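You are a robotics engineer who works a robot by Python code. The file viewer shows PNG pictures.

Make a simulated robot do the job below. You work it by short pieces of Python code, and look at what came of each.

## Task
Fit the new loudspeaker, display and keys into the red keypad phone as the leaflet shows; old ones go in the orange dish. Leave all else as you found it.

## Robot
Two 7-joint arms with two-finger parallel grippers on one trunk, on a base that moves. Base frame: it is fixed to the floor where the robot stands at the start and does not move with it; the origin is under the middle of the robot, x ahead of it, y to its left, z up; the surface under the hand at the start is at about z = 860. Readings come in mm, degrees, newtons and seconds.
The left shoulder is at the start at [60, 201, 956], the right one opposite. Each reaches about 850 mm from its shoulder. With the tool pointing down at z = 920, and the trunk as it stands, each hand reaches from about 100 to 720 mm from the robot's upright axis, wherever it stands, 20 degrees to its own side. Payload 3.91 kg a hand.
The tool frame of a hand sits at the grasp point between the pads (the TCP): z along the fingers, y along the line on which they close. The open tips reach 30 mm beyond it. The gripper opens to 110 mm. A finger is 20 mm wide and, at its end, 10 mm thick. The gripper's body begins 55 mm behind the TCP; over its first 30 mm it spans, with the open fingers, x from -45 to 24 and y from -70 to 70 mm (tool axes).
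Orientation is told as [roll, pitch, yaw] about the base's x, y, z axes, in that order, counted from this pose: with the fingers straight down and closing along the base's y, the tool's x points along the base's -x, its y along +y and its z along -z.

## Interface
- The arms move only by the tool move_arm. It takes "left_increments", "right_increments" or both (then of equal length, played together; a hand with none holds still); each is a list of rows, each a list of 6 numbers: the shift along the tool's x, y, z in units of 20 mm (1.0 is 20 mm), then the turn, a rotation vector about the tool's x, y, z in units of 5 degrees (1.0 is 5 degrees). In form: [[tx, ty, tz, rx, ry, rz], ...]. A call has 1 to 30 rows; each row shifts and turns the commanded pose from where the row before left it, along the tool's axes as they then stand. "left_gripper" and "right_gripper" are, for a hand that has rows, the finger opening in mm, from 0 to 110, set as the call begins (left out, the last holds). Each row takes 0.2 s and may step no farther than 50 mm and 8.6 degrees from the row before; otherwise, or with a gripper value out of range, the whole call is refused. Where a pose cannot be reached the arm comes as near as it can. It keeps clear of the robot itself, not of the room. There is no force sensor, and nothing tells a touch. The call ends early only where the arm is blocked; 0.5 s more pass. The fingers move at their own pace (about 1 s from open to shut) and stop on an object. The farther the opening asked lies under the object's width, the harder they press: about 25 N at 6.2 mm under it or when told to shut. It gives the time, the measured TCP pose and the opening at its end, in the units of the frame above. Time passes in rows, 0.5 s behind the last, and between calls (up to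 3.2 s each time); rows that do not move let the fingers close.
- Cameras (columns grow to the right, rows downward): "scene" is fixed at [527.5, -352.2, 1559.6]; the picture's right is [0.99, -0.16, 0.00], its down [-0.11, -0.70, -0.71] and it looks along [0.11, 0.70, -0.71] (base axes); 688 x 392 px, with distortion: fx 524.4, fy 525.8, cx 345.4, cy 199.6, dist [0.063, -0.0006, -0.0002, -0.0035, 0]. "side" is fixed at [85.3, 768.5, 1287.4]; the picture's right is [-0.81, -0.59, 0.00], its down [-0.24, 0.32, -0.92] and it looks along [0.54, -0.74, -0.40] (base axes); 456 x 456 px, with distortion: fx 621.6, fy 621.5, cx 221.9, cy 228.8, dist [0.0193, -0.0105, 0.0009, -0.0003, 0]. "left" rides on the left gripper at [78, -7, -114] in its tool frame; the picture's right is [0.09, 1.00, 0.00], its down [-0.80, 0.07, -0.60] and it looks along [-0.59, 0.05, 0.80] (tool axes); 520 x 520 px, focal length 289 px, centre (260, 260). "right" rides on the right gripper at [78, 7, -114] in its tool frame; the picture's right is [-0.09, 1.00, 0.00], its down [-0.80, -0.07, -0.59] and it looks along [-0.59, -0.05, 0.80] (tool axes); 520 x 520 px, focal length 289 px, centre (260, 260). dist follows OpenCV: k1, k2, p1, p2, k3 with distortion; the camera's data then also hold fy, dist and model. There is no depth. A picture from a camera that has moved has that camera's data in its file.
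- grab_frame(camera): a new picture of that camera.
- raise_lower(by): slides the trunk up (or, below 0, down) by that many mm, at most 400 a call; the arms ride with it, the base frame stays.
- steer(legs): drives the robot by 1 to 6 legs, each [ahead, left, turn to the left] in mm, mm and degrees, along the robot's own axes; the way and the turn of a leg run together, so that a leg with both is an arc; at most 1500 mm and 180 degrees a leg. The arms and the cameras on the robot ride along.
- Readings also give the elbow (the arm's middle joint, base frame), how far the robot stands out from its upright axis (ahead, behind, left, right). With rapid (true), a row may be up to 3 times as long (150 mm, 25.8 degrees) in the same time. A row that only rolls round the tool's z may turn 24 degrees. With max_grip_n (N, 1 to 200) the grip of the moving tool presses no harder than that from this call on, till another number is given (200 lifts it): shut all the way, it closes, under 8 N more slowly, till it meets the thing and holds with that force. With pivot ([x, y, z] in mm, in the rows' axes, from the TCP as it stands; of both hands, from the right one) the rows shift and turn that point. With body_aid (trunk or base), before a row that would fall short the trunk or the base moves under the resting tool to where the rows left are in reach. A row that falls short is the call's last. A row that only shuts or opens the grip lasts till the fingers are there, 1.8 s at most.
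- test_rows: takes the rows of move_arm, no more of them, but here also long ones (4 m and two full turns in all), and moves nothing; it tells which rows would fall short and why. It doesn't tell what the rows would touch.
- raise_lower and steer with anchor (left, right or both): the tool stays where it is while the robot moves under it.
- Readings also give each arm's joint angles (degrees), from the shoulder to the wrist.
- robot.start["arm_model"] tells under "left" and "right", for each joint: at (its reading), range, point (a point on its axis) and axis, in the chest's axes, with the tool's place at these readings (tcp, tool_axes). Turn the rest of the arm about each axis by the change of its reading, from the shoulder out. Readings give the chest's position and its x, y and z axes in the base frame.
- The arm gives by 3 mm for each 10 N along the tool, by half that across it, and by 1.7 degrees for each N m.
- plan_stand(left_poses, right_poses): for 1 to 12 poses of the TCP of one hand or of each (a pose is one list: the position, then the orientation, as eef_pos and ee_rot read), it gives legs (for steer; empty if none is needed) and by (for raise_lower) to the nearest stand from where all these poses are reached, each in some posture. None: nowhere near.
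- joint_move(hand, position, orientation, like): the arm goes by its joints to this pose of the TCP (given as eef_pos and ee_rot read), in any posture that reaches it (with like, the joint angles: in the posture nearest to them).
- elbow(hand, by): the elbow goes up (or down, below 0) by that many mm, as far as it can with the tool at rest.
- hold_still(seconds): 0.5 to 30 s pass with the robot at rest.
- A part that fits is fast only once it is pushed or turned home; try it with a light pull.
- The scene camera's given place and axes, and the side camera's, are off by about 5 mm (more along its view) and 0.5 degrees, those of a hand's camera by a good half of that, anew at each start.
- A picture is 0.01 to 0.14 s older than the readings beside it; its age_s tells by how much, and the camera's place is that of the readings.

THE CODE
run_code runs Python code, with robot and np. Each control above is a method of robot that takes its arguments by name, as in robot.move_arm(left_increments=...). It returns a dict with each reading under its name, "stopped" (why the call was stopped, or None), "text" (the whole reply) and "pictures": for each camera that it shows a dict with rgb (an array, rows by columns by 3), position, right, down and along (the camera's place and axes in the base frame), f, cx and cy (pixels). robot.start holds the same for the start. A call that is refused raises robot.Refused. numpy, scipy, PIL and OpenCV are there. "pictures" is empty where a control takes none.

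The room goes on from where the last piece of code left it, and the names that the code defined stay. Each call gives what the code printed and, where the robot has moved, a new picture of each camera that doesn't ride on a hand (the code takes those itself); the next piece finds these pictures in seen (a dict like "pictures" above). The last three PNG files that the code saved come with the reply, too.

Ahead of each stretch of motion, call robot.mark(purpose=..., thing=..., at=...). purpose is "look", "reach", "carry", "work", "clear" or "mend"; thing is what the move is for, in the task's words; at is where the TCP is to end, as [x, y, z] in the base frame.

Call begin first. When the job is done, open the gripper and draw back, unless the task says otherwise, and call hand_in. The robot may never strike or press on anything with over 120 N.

Request:
begin()

```text
The code runs in /workdir/runs/start0.
time_s: 0.0
left_eef_pos: [356.6, 387.0, 1016.5]
left_ee_rot: [0.0, 0.1, 0.0]
left_gripper_width: 110.1
left_joint angles: [15.6, -0.9, 0.1, 95.2, -19.6, 80.6, -13.1]
left_elbow: [53.7, 313.5, 1273.8]
right_eef_pos: [372.8, 56.9, 1059.0]
right_ee_rot: [0.0, 0.0, 0.0]
right_gripper_width: 110.1
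right_joint angles: [-32.7, 31.5, 23.9, 77.3, -23.5, 90.8, 58.6]
right_elbow: [209.7, -209.1, 1261.6]
trunk travel left (down, up): [-400.0, 190.0]
robot x, y, heading: [-2.0, 3.5, -0.2]
stands out: [424.0, 287.0, 457.0, 296.0]
chest position: [1.2, 0.8, 956.0]
chest axes: [[1.0, 0.0, -0.0013], [0.0, 1.0, -0.0009], [0.0013, 0.0009, 1.0]]
at 0 s; pictures: scene, side
```

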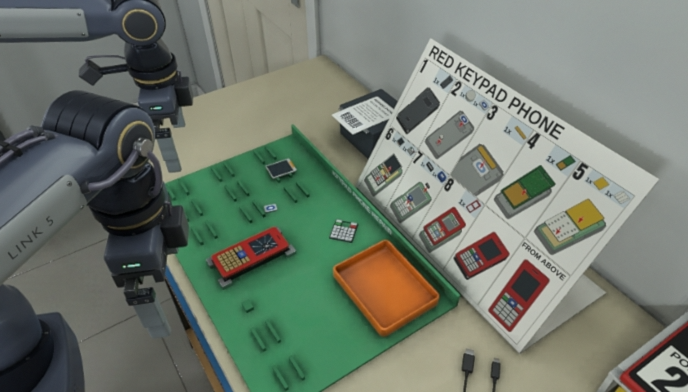

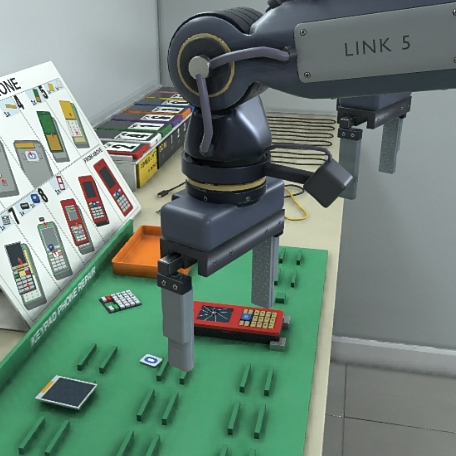

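```python
from PIL import Image
import cv2, json
print(robot.start.keys())
print({k:v for k,v in robot.start.items() if k not in('pictures','text')})
def save(p,name,scale=1,box=None):
    im=Image.fromarray(p['rgb'] if isinstance(p,dict) else p)
    if box: im=im.crop(box)
    if scale!=1: im=im.resize((int(im.width*scale),int(im.height*scale)),Image.LANCZOS)
    im.save(name)
P={}
for c in ['left','right','scene','side']:
    r=robot.grab_frame(camera=c)
    P[c]=r['pictures'][c]
    print(c,{k:v for k,v in P[c].items() if k!='rgb'})
save(P['left'],'l.png',2);save(P['right'],'r.png',2);save(P['scene'],'s.png',4,(340,20,688,370))
```

```text
dict_keys(['stopped', 'text', 'time_s', 'left_eef_pos', 'left_ee_rot', 'left_gripper_width', 'left_joint angles', 'left_elbow', 'right_eef_pos', 'right_ee_rot', 'right_gripper_width', 'right_joint angles', 'right_elbow', 'trunk travel left (down, up)', 'robot x, y, heading', 'stands out', 'chest position', 'chest axes', 'pictures', 'arm_model'])
{'stopped': None, 'time_s': 0.0, 'left_eef_pos': [356.6, 387.0, 1016.5], 'left_ee_rot': [0.0, 0.1, 0.0], 'left_gripper_width': 110.1, 'left_joint angles': [15.6, -0.9, 0.1, 95.2, -19.6, 80.6, -13.1], 'left_elbow': [53.7, 313.5, 1273.8], 'right_eef_pos': [372.8, 56.9, 1059.0], 'right_ee_rot': [0.0, 0.0, 0.0], 'right_gripper_width': 110.1, 'right_joint angles': [-32.7, 31.5, 23.9, 77.3, -23.5, 90.8, 58.6], 'right_elbow': [209.7, -209.1, 1261.6], 'trunk travel left (down, up)': [-400.0, 190.0], 'robot x, y, heading': [-2.0, 3.5, -0.2], 'stands out': [424.0, 287.0, 457.0, 296.0], 'chest position': [1.2, 0.8, 956.0], 'chest axes': [[1.0, 0.0, -0.0013], [0.0, 1.0, -0.0009], [0.0013, 0.0009, 1.0]], 'arm_model': {'left': {'at': [15.57, -0.88, 0.09, 95.21, -19.56, 80.64, -13.13], 'range': [[-129.0,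 129.0], [-84.0, 118.0], [-147.0, 147.0], [2.0, 152.0], [-164.0, 164.0], [-115.0, 115.0], [-172.0, 172.0]], 'point': [[58.9, 145.5, -150.7], [58.7, 200.5, 0.5], [57.1, 234.8, 95.9], [53.3, 314.8, 318.5], [149.2, 337.2, 302.5], [353.2, 384.8, 268.4], [353.3, 384.8, 198.4]], 'axis': [[-0.0013, 0.342, 0.9397], [-0.2679, 0.9052, -0.3299], [0.0161, -0.3381, -0.941], [-0.2664, 0.9056, -0.33], [-0.9612, -0.2242, 0.1607], [-0.2271, 0.9739, 0.0006], [-0.0017, -0.001, 1.0]], 'slides': [False, False, False, False, False, False, False], 'tcp': [353.5, 385.0, 63.4], 'tool_axes': [[-1.0, 0.0001, -0.0017], [0.0001, 1.0, 0.001], [0.0017, 0.001, -1.0]]}, 'right': {'at': [-32.73, 31.51, 23.93, 77.27, -23.54, 90.84, 58.55], 'range': [[-129.0, 129.0], [-84.0, 118.0], [-147.0, 147.0], [2.0, 152.0], [-164.0, 164.0], [-115.0, 115.0], [-172.0, 172.0]], 'point': [[58.9, -147.0, -151.0], [58.7, -202.3, 0.1], [103.2, -205.1, 91.2], [206.9, -211.7, 303.8], [259.1, -126.5, 305.4], [369.9, 54.4, 309.0], [370.0, 54.4, 239.0]], 'axis': [[0.0013, 0.3438, -0.9391], [-0.5411, 0.7899, 0.2884], [0.4384, -0.0277, 0.8984], [-0.7857, 0.4735, 0.3981], [0.5223, 0.8526, 0.0167], [-0.8527, 0.5224, -0.0014], [0.0022, 0.001, -1.0]], 'slides': [False, False, False, False, False, False, False], 'tcp': [370.3, 54.6, 104.0], 'tool_axes': [[-1.0, 0.0008, -0.0022], [0.0008, 1.0, 0.001], [0.0022, 0.001, -1.0]]}}}
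left {'position': array([ 277.6,  378.7, 1131.2]), 'right': array([-8.830e-02,  9.961e-01,  3.000e-04]), 'down': array([0.8012, 0.0708, 0.5943]), 'along': array([ 0.5919,  0.0527, -0.8043]), 'f': 289.1, 'cx': 260.0, 'cy': 260.0, 'age_s': 0.051}
right {'position': array([ 295.9,   64.4, 1171.4]), 'right': array([ 8.750e-02,  9.962e-01, -8.000e-04]), 'down': array([ 0.801 , -0.0699,  0.5946]), 'along': array([ 0.5923, -0.0526, -0.804 ]), 'f': 289.1, 'cx': 260.0, 'cy': 260.0, 'age_s': 0.033}
scene {'position': array([ 527.5, -352.2, 1559.6]), 'right': array([ 0.9871, -0.1603,  0.    ]), 'down': array([-0.1133, -0.6977, -0.7073]), 'along': array([ 0.1134,  0.6982, -0.7069]), 'f': 524.4, 'cx': 345.4, 'cy': 199.6, 'fy': 525.8, 'dist': array([ 0.063 , -0.0006, -0.0002, -0.0035,  0.    ]), 'model': 'radial', 'age_s': 0.057}
side {'position': array([  85.3,  768.5, 1287.4]), 'right': array([-0.8072, -0.5903,  0.    ]), 'down': array([-0.2358,  0.3224, -0.9168]), 'along': array([ 0.5412, -0.74  , -0.3995]), 'f': 621.6, 'cx': 221.9, 'cy': 228.8, 'fy': 621.5, 'dist': array([ 0.0193, -0.0105,  0.0009, -0.0003,  0.    ]), 'model': 'radial', 'age_s': 0.054}
at 0 s; pictures: l.png, r.png, s.png
```

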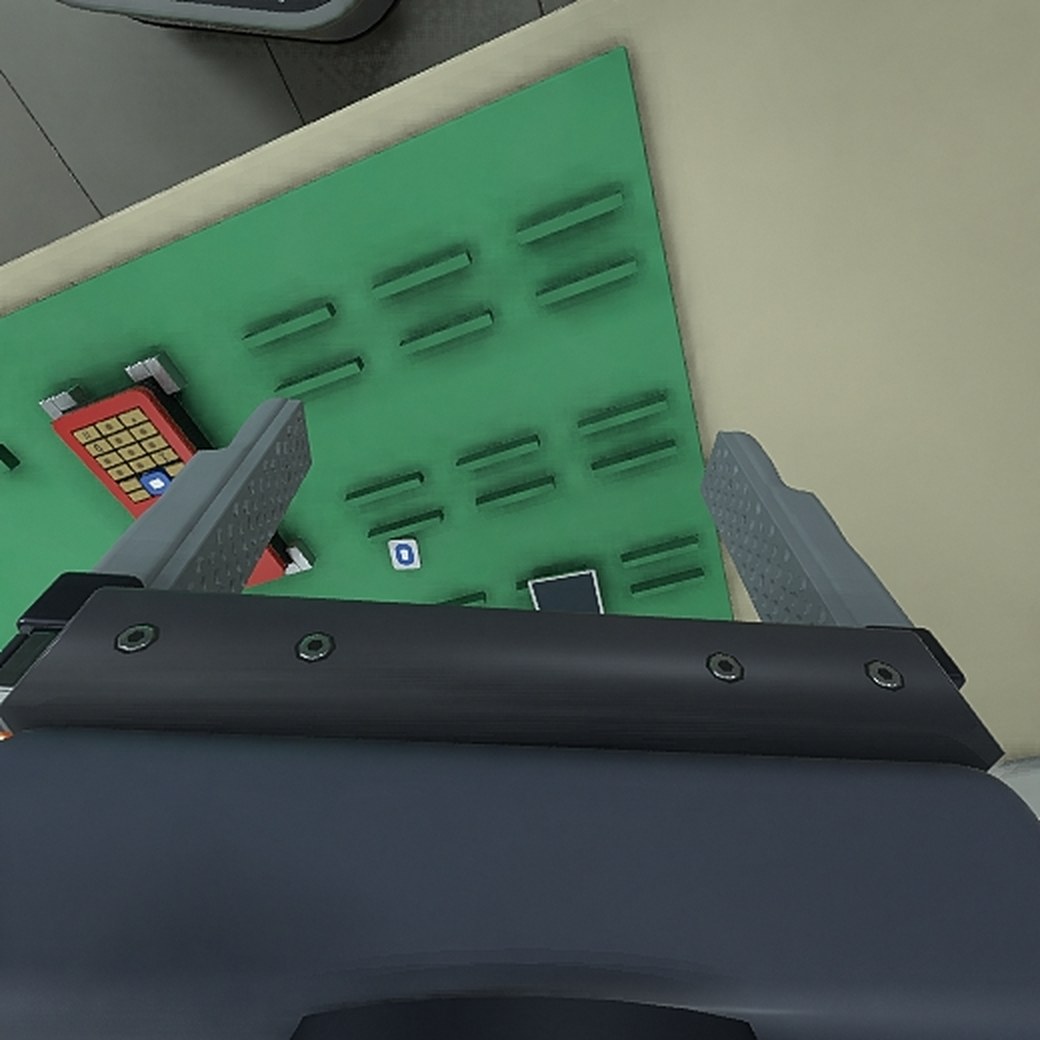

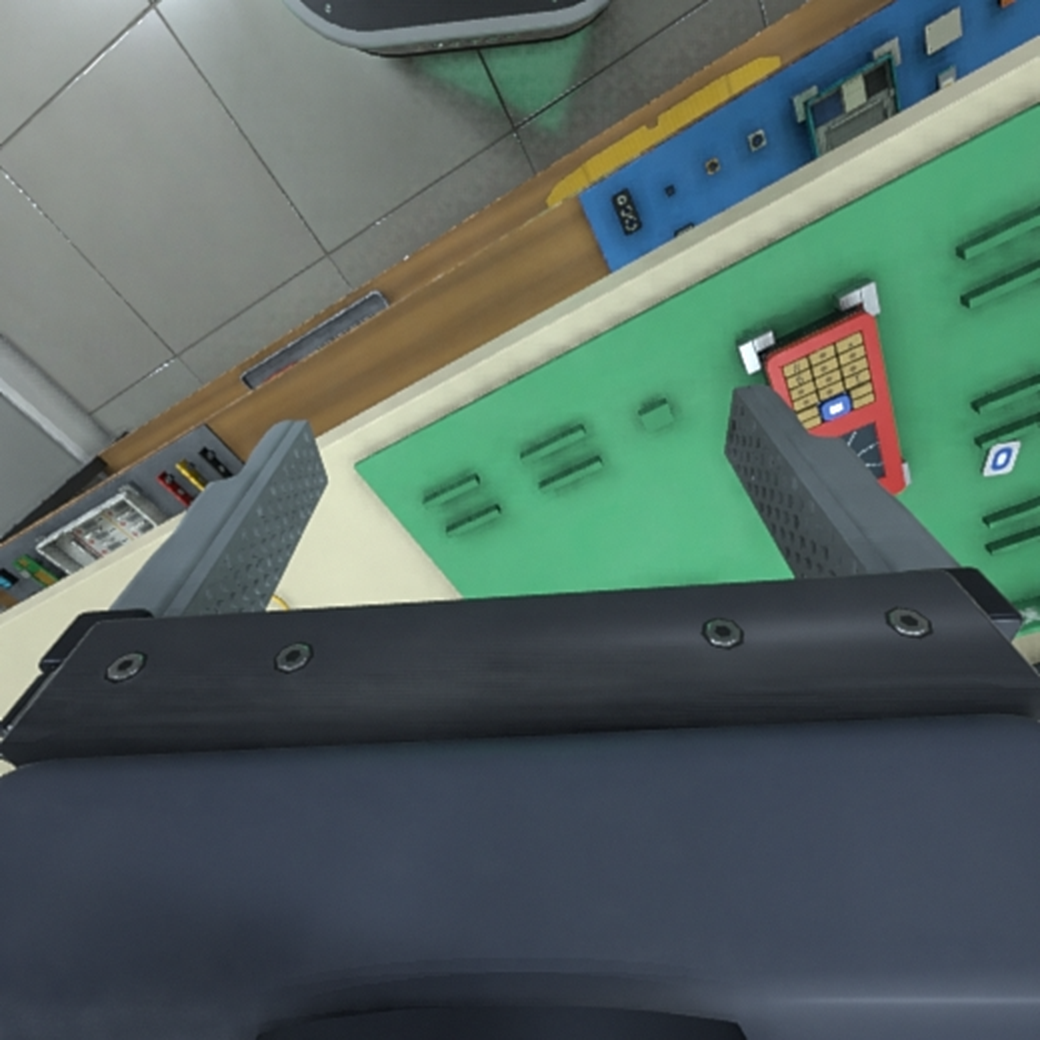

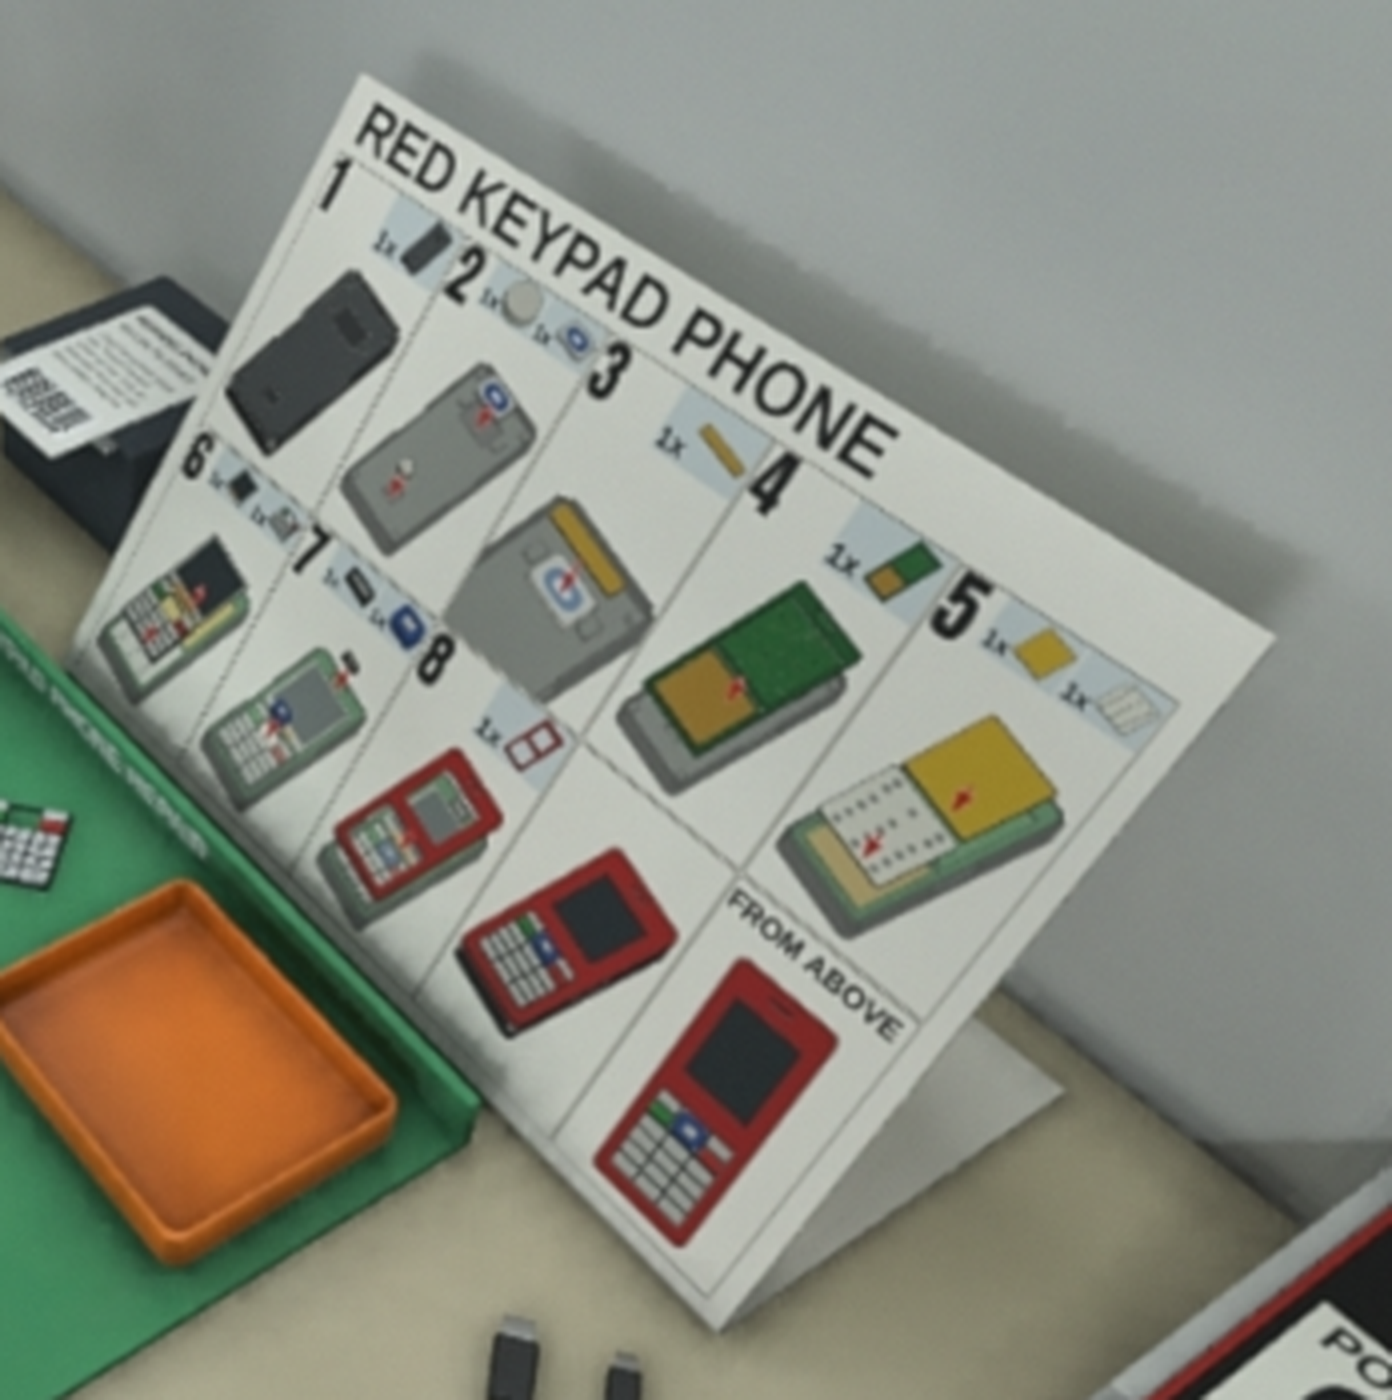

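```python
def avg(c,n=8):
    a=[];
    for i in range(n):
        p=robot.grab_frame(camera=c)['pictures'][c]; a.append(p['rgb'].astype(np.float32))
    p=dict(p); p['rgb']=np.clip(np.mean(a,0)+.5,0,255).astype(np.uint8); p['f32']=np.mean(a,0)
    return p
A={c:avg(c,10) for c in ['scene','side','left','right']}
save(A['side'],'a.png',6,(0,50,170,340))
save(A['scene'],'b.png',5,(150,110,460,392))
save(A['side'],'c.png',4,(0,200,340,456))
```

```text
at 0 s; pictures: a.png, b.png, c.png
```

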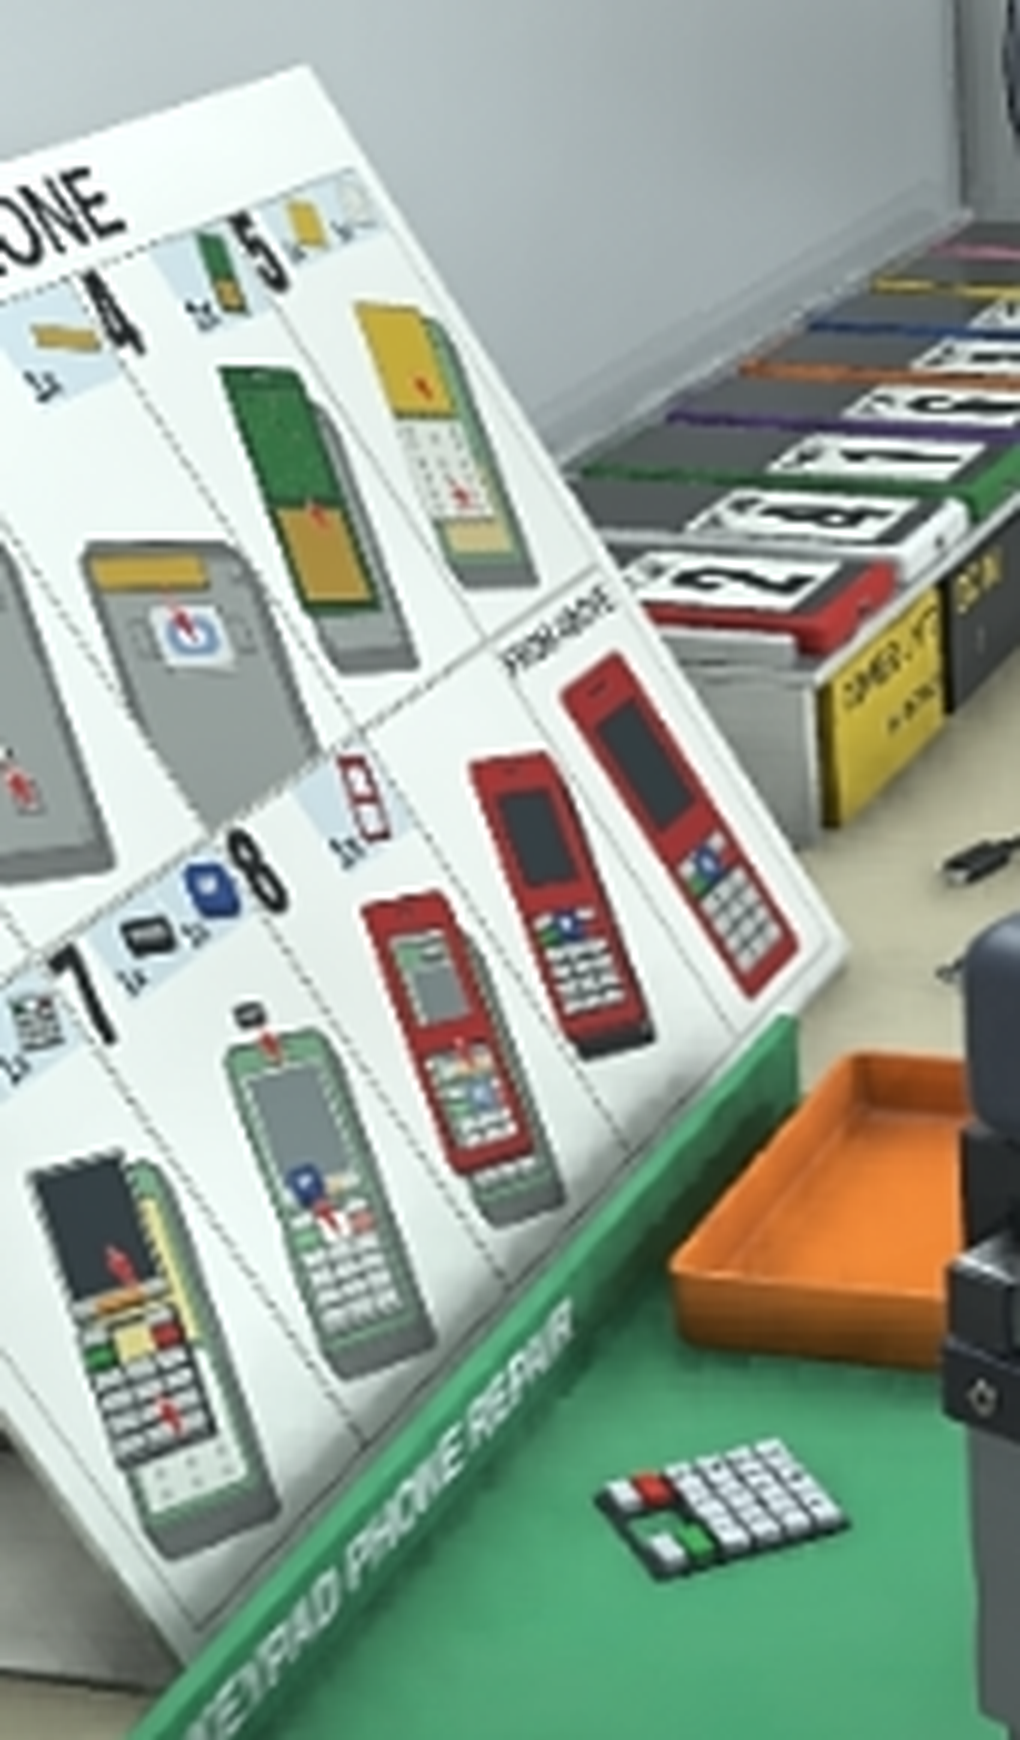

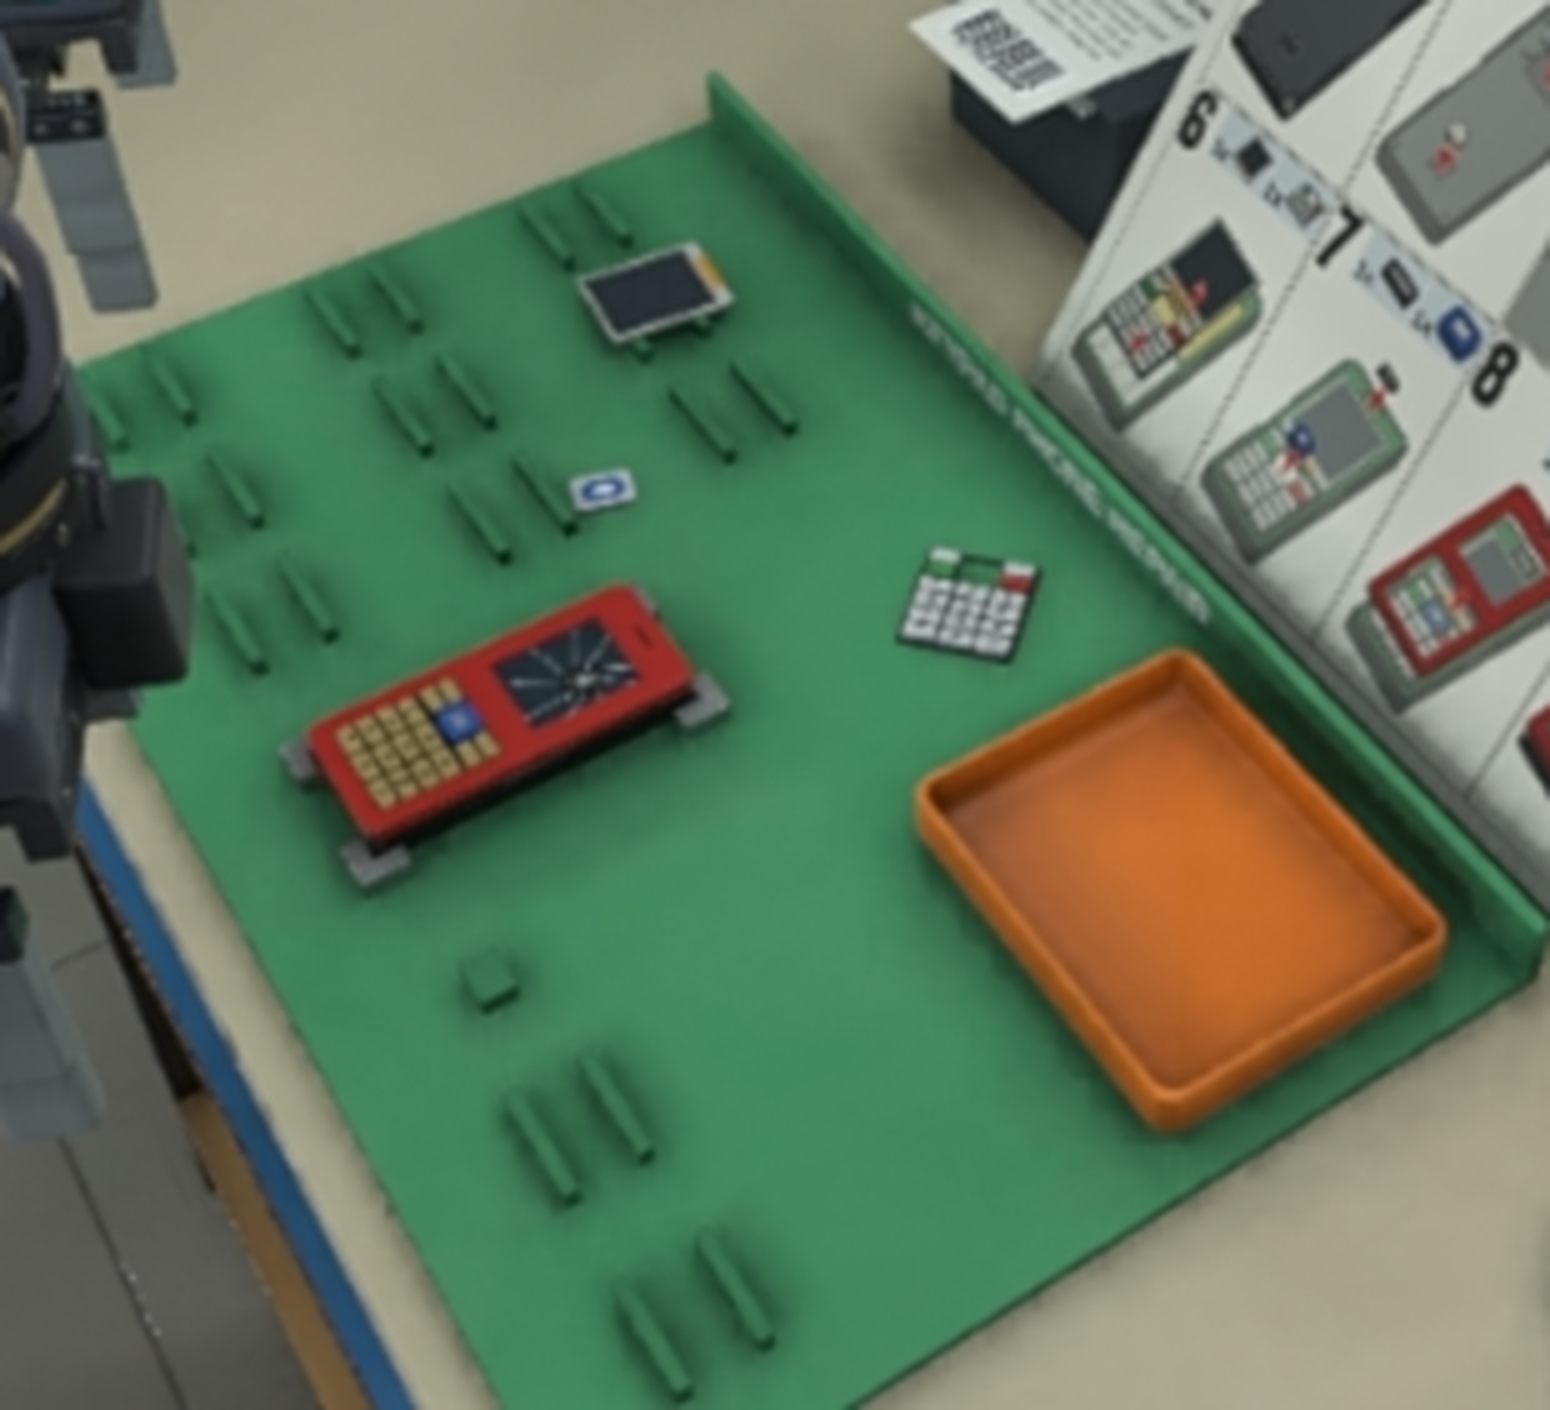

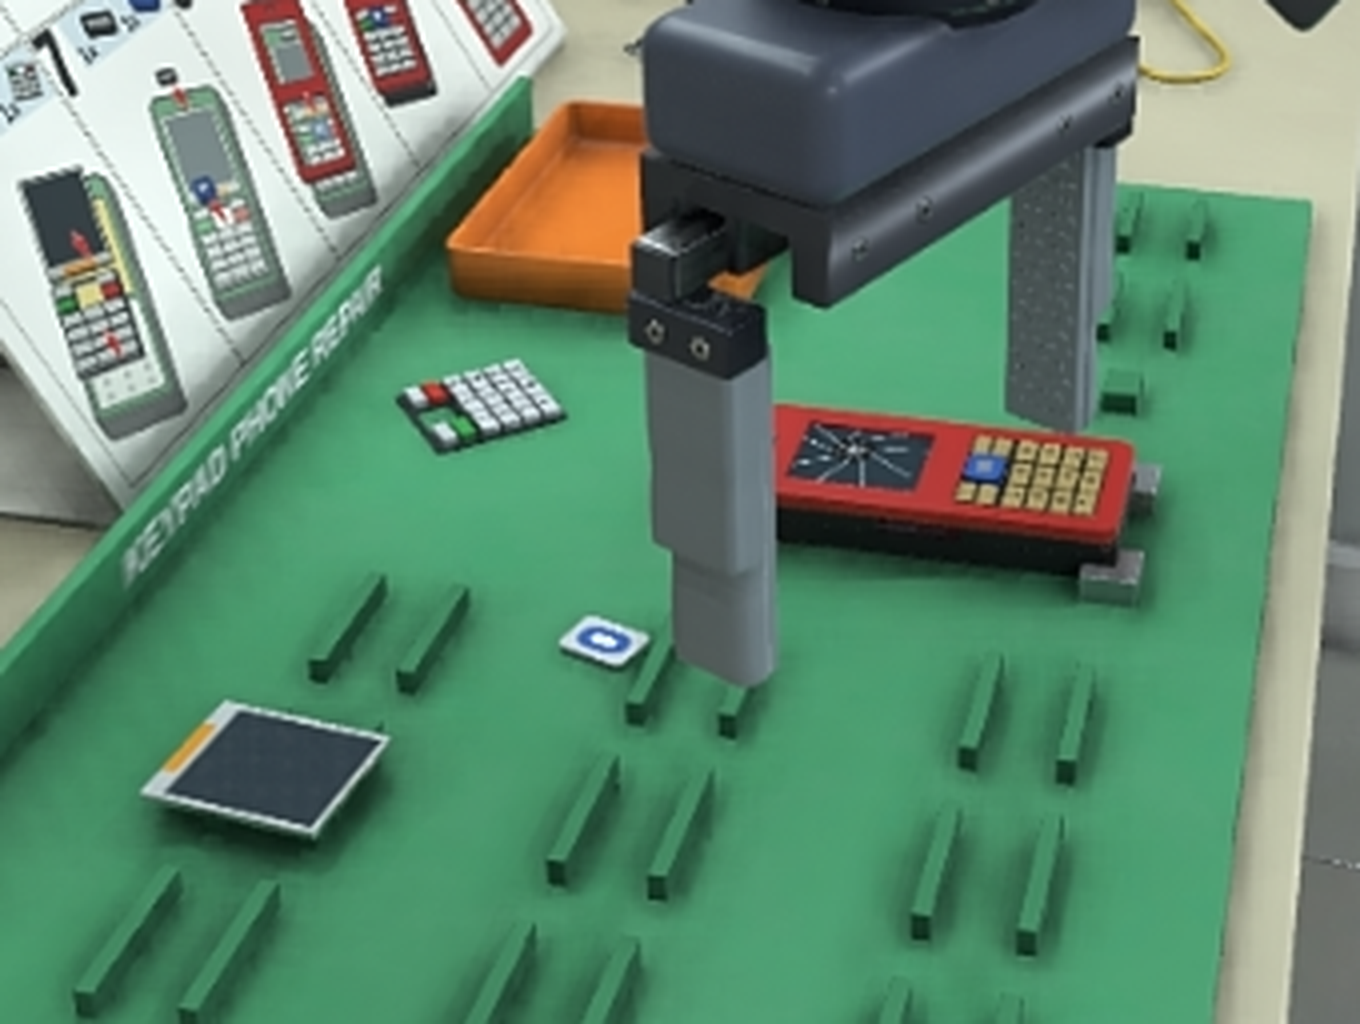

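```python
from scipy.spatial.transform import Rotation as Rot
def camR(p): 
    R=np.array([p['right'],p['down'],p['along']],float)
    u,s,vt=np.linalg.svd(R); return u@vt
def camK(p): return np.array([[p['f'],0,p['cx']],[0,p.get('fy',p['f']),p['cy']],[0,0,1.]])
def proj(p,X):
    X=np.asarray(X,float); sh=X.shape[:-1]; Xc=(X.reshape(-1,3)-p['position'])@camR(p).T
    x=Xc[:,0]/Xc[:,2]; y=Xc[:,1]/Xc[:,2]
    if 'dist' in p:
        k1,k2,p1,p2,k3=p['dist']; r2=x*x+y*y; g=1+k1*r2+k2*r2*r2+k3*r2**3
        x,y=x*g+2*p1*x*y+p2*(r2+2*x*x), y*g+p1*(r2+2*y*y)+2*p2*x*y
    return np.stack([p['f']*x+p['cx'],p.get('fy',p['f'])*y+p['cy']],-1).reshape(sh+(2,))
def ray(p,uv):
    n=cv2.undistortPoints(np.array([[uv]],float),camK(p),np.array(p.get('dist',np.zeros(5)),float))[0,0]
    d=camR(p).T@np.array([n[0],n[1],1]); return d/np.linalg.norm(d)
def onz(p,uv,z):
    d=ray(p,uv); return p['position']+d*(z-p['position'][2])/d[2]
def tri(obs):
    M=np.zeros((3,3));b=np.zeros(3)
    for p,uv in obs:
        d=ray(p,uv);Q=np.eye(3)-np.outer(d,d);M+=Q;b+=Q@p['position']
    X=np.linalg.solve(M,b)
    return X,[np.round(proj(p,X)-uv,1) for p,uv in obs]
np.set_printoptions(precision=2,suppress=True,linewidth=160)
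S,D,L,Rr=A['scene'],A['side'],A['left'],A['right']
def sc(x,y): return (150+x/5-.5,110+y/5-.5)
def sd(x,y): return (x/4-.5,200+y/4-.5)
def h2(x,y): return (x/2-.5,y/2-.5)
print('spk',tri([(S,sc(603,490)),(D,sd(604,639)),(L,h2(404,553)),(Rr,h2(1001,459))]))
print('nav',tri([(S,sc(459,720)),(D,sd(985,465)),(L,h2(156,483)),(Rr,h2(836,407))]))
print('disp corner',tri([(S,sc(580,286)),(D,sd(315,838)),(L,h2(598,570))]))
print('disp corner',tri([(S,sc(613,340)),(D,sd(390,740)),(L,h2(528,579))]))
print('mat corner',tri([(D,sd(1311,201)),(Rr,h2(355,464))]))
print('block',tri([(S,sc(490,978)),(D,sd(1122,380)),(Rr,h2(656,416))]))
```

```text
spk (array([499.46, 334.5 , 867.76]), [array([ 0.3, -0.6]), array([ 3.2, -2. ]), array([ 4.5, -0.7]), array([-3.2,  1. ])])
nav (array([447.1 , 217.67, 887.28]), [array([-0.1, -0.7]), array([ 3.1, -2.3]), array([ 6.4, -1.6]), array([-2.5,  2.4])])
disp corner (array([499.13, 445.67, 870.32]), [array([ 1.1, -0.5]), array([ 1.5, -1.2]), array([ 1. , -1.7])])
disp corner (array([510.04, 407.28, 872.35]), [array([1.2, 0.4]), array([ 3.1, -1.6]), array([ 3. , -0.3])])
mat corner (array([476.44, -55.79, 858.63]), [array([1.7, 1. ]), array([0.8, 2.4])])
block (array([453.15, 128.33, 868.98]), [array([ 0.4, -0.6]), array([1.9, 1.3]), array([-0.1,  1.8])])
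at 0 s; pictures: none, as the robot has not moved
```

```python
def ortho(p,c,ang,z,w,h,s,interp=cv2.INTER_CUBIC,grid=None):
    # picture up = direction ang (deg from +x), picture right = ang-90; s px per mm; centre c
    a=np.radians(ang); up=np.array([np.cos(a),np.sin(a)]); rt=np.array([np.sin(a),-np.cos(a)])
    W,H=int(w*s),int(h*s)
    u,v=np.meshgrid((np.arange(W)-W/2)/s,(H/2-np.arange(H))/s)
    X=np.dstack([c[0]+u*rt[0]+v*up[0],c[1]+u*rt[1]+v*up[1],np.full(u.shape,z)])
    m=proj(p,X).astype(np.float32)
    im=cv2.remap(p['rgb'],m[...,0],m[...,1],interp)
    if grid:
        ov=im.copy()
        for k in range(-int(w/2//grid),int(w/2//grid)+1):
            x=int(round(W/2+k*grid*s)); cv2.line(ov,(x,0),(x,H),(255,255,0) if k else (255,0,255),1)
        for k in range(-int(h/2//grid),int(h/2//grid)+1):
            y=int(round(H/2-k*grid*s)); cv2.line(ov,(0,y),(W,y),(255,255,0) if k else (255,0,255),1)
        im=cv2.addWeighted(im,.65,ov,.35,0)
        for k in range(-int(w/2//grid),int(w/2//grid)+1):
            cv2.putText(im,'%g'%(k*grid),(int(W/2+k*grid*s)+2,12),0,.4,(255,255,255),1)
        for k in range(-int(h/2//grid),int(h/2//grid)+1):
            cv2.putText(im,'%g'%(k*grid),(2,int(H/2-k*grid*s)-2),0,.4,(255,255,255),1)
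    return im
save(ortho(S,(520,230),0,866,640,440,2.4,grid=50),'a.png')
save(ortho(D,(520,230),0,866,640,440,2.4,grid=50),'b.png')
q=np.float32([[340+360/4,20+73/4],[340+1277/4,20+635/4],[340+718/4,20+1333/4],[340+68/4,20+665/4]])-.5
Hm=cv2.getPerspectiveTransform(q,np.float32([[0,0],[1700,0],[1700,1200],[0,1200]]))
save(cv2.warpPerspective(S['rgb'],Hm,(1700,1200),flags=cv2.INTER_LANCZOS4),'c.png')
```

```text
at 0 s; pictures: a.png, b.png, c.png
```

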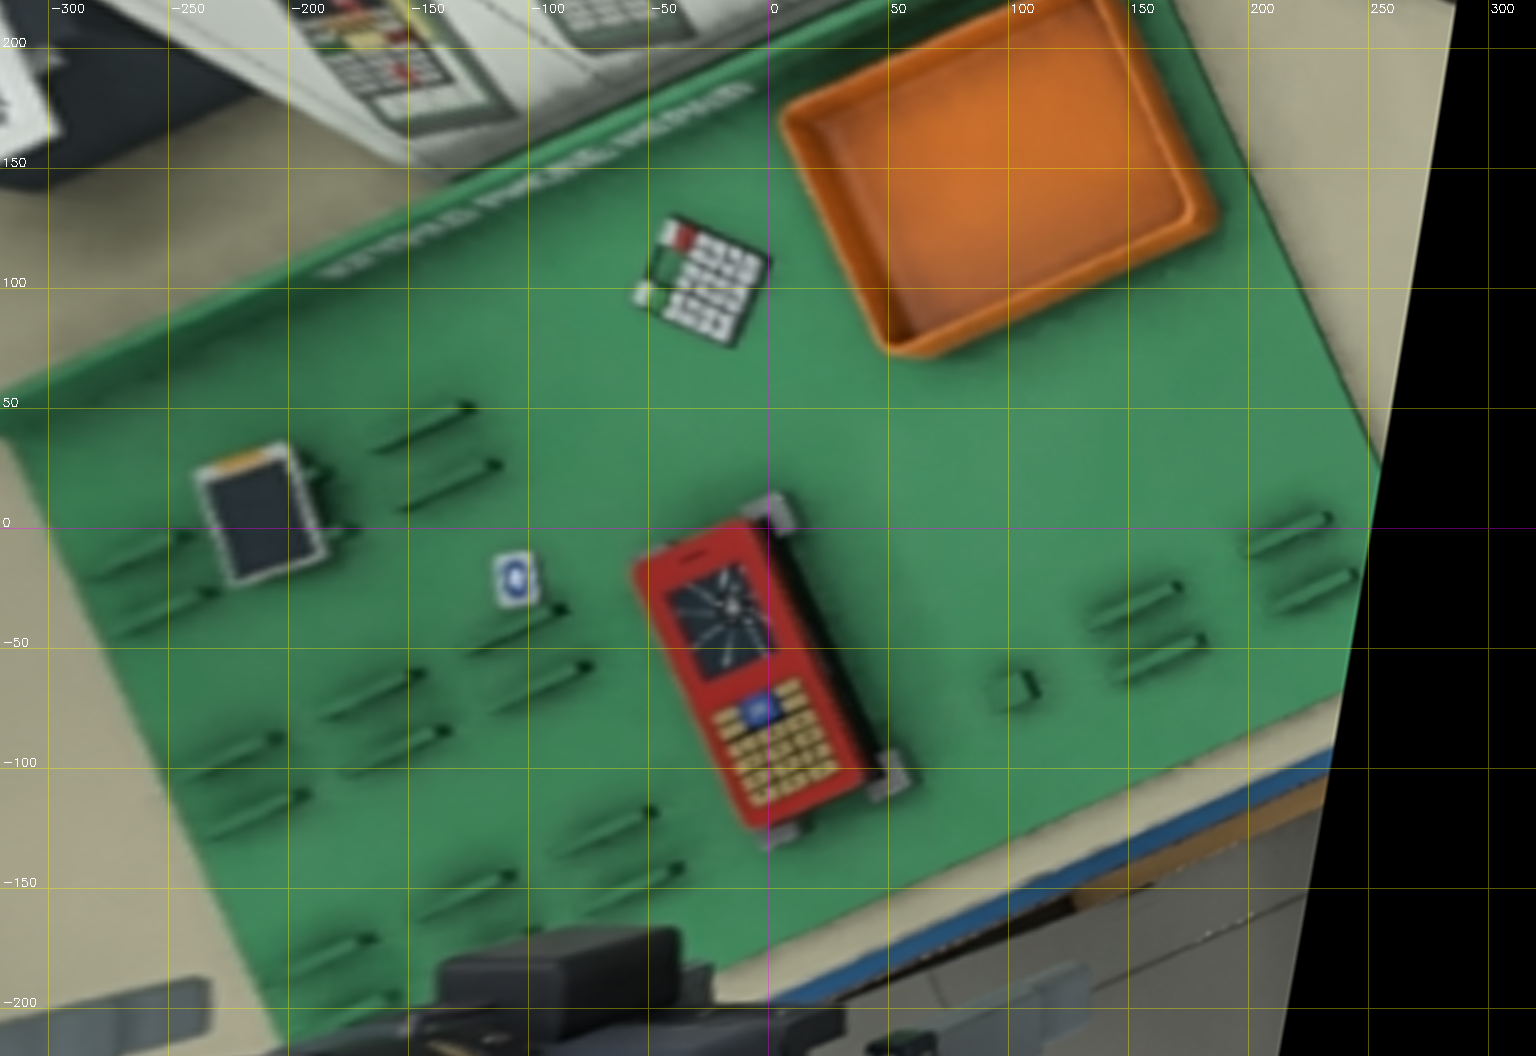

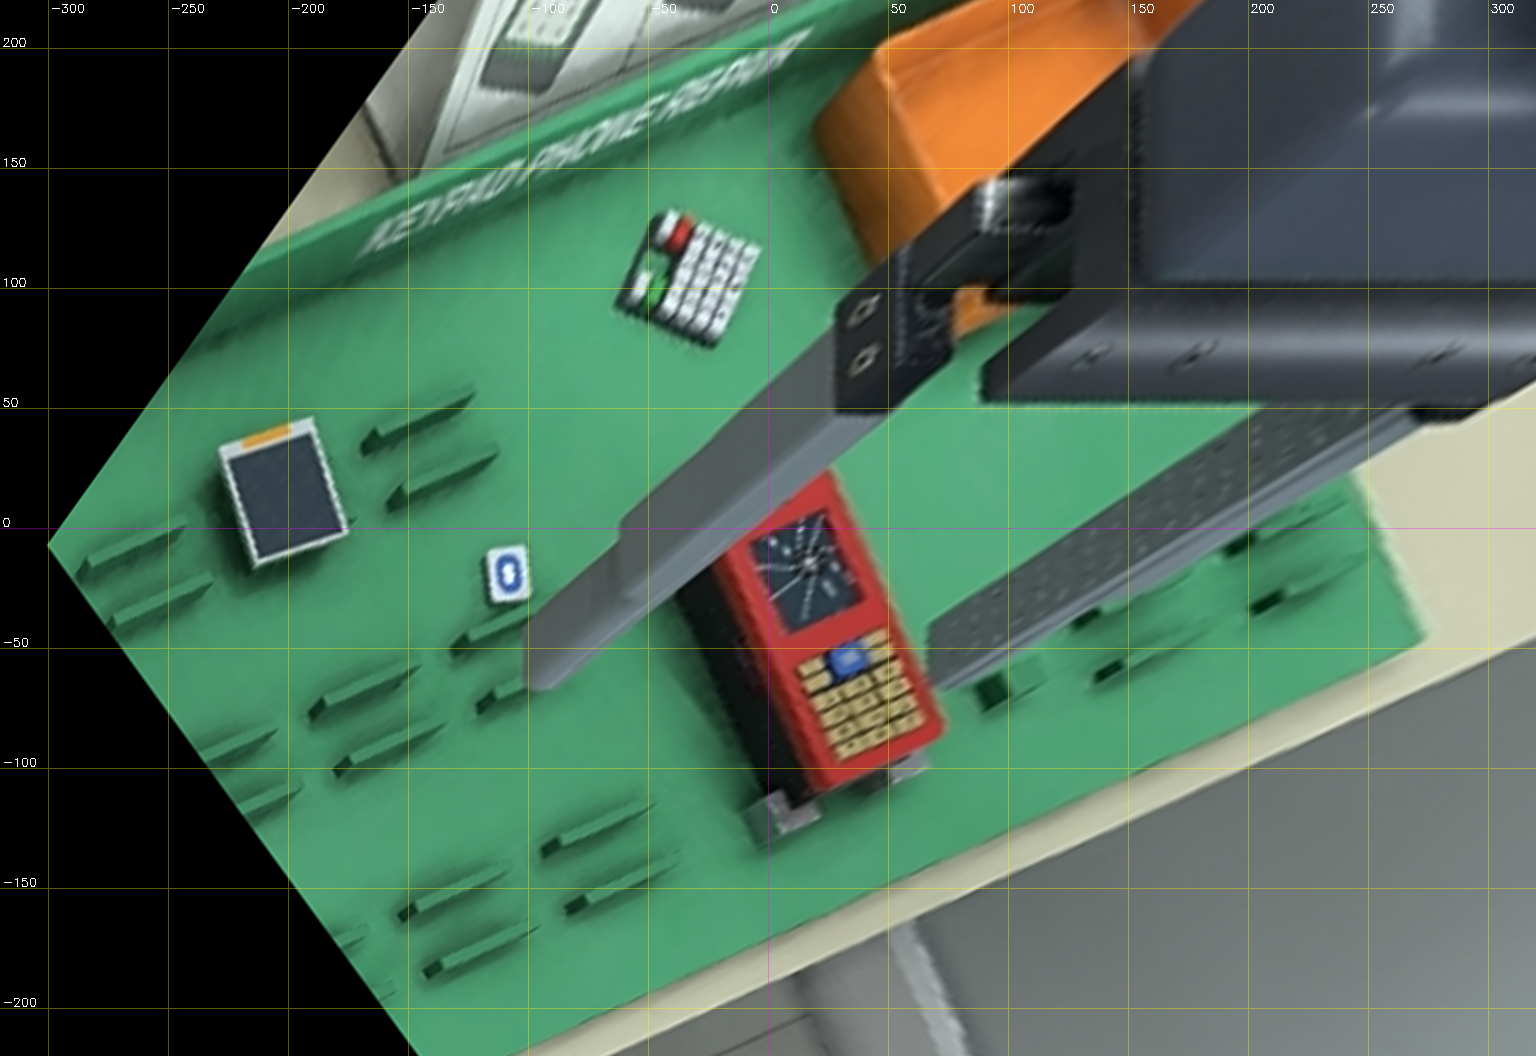

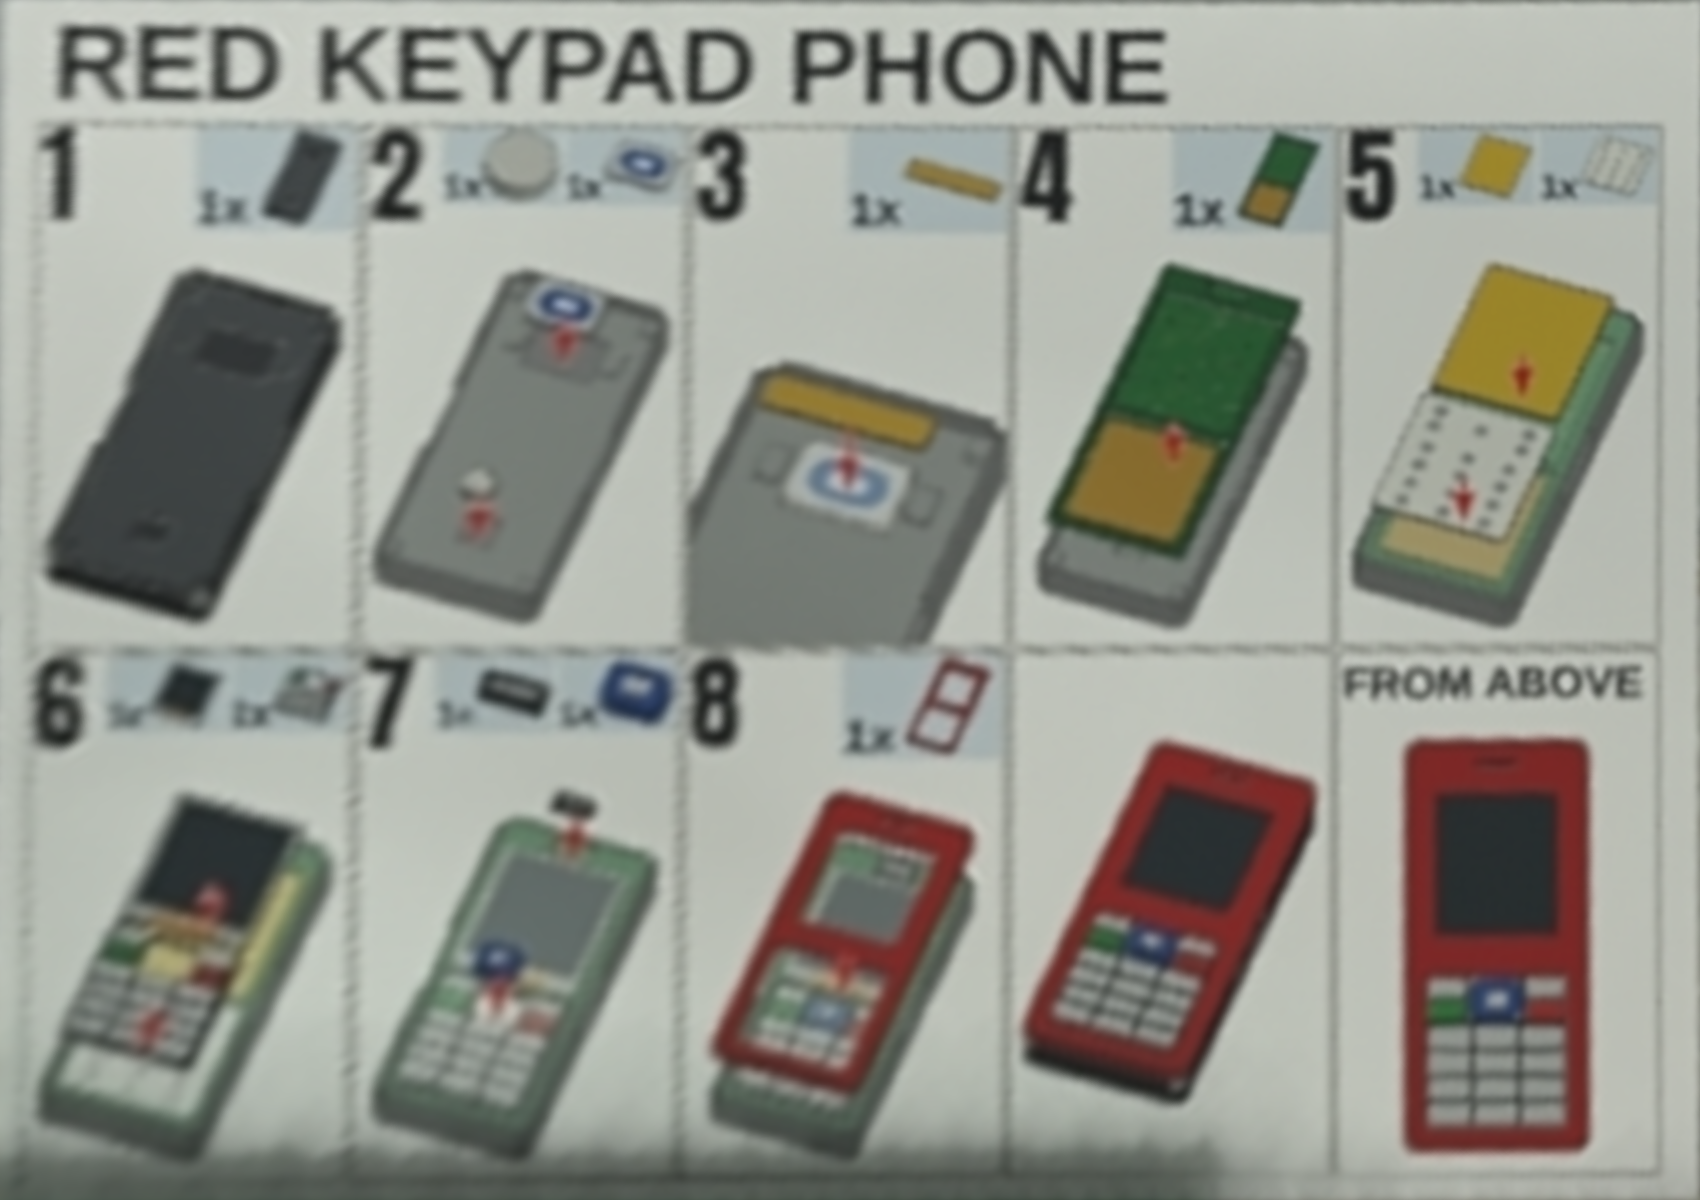

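```python
def zoom(p,box,s,name=None,step=10):
    x0,y0,x1,y1=box
    im=np.array(Image.fromarray(p['rgb']).crop(box).resize((int((x1-x0)*s),int((y1-y0)*s)),Image.BICUBIC))
    for x in range((x0//step+1)*step,x1,step):
        X=int((x-x0+.5)*s); cv2.line(im,(X,0),(X,8),(255,255,0),1); cv2.putText(im,str(x),(X-12,20),0,.4,(255,255,0),1)
    for y in range((y0//step+1)*step,y1,step):
        Y=int((y-y0+.5)*s); cv2.line(im,(0,Y),(8,Y),(255,255,0),1); cv2.putText(im,str(y),(10,Y+4),0,.4,(255,255,0),1)
    if name: Image.fromarray(im).save(name)
    return im
g=lambda p:dict(p,rgb=(255*(p['rgb']/255.)**.6).astype(np.uint8))
zoom(g(D),(180,285,300,360),12,'a.png')
zoom(g(S),(195,215,305,295),12,'b.png')
a=zoom(g(L),(10,165,170,305),6); b=zoom(g(Rr),(360,130,520,270),6)
save(np.hstack([a,b]),'c.png')
```

```text
at 0 s; pictures: a.png, b.png, c.png
```

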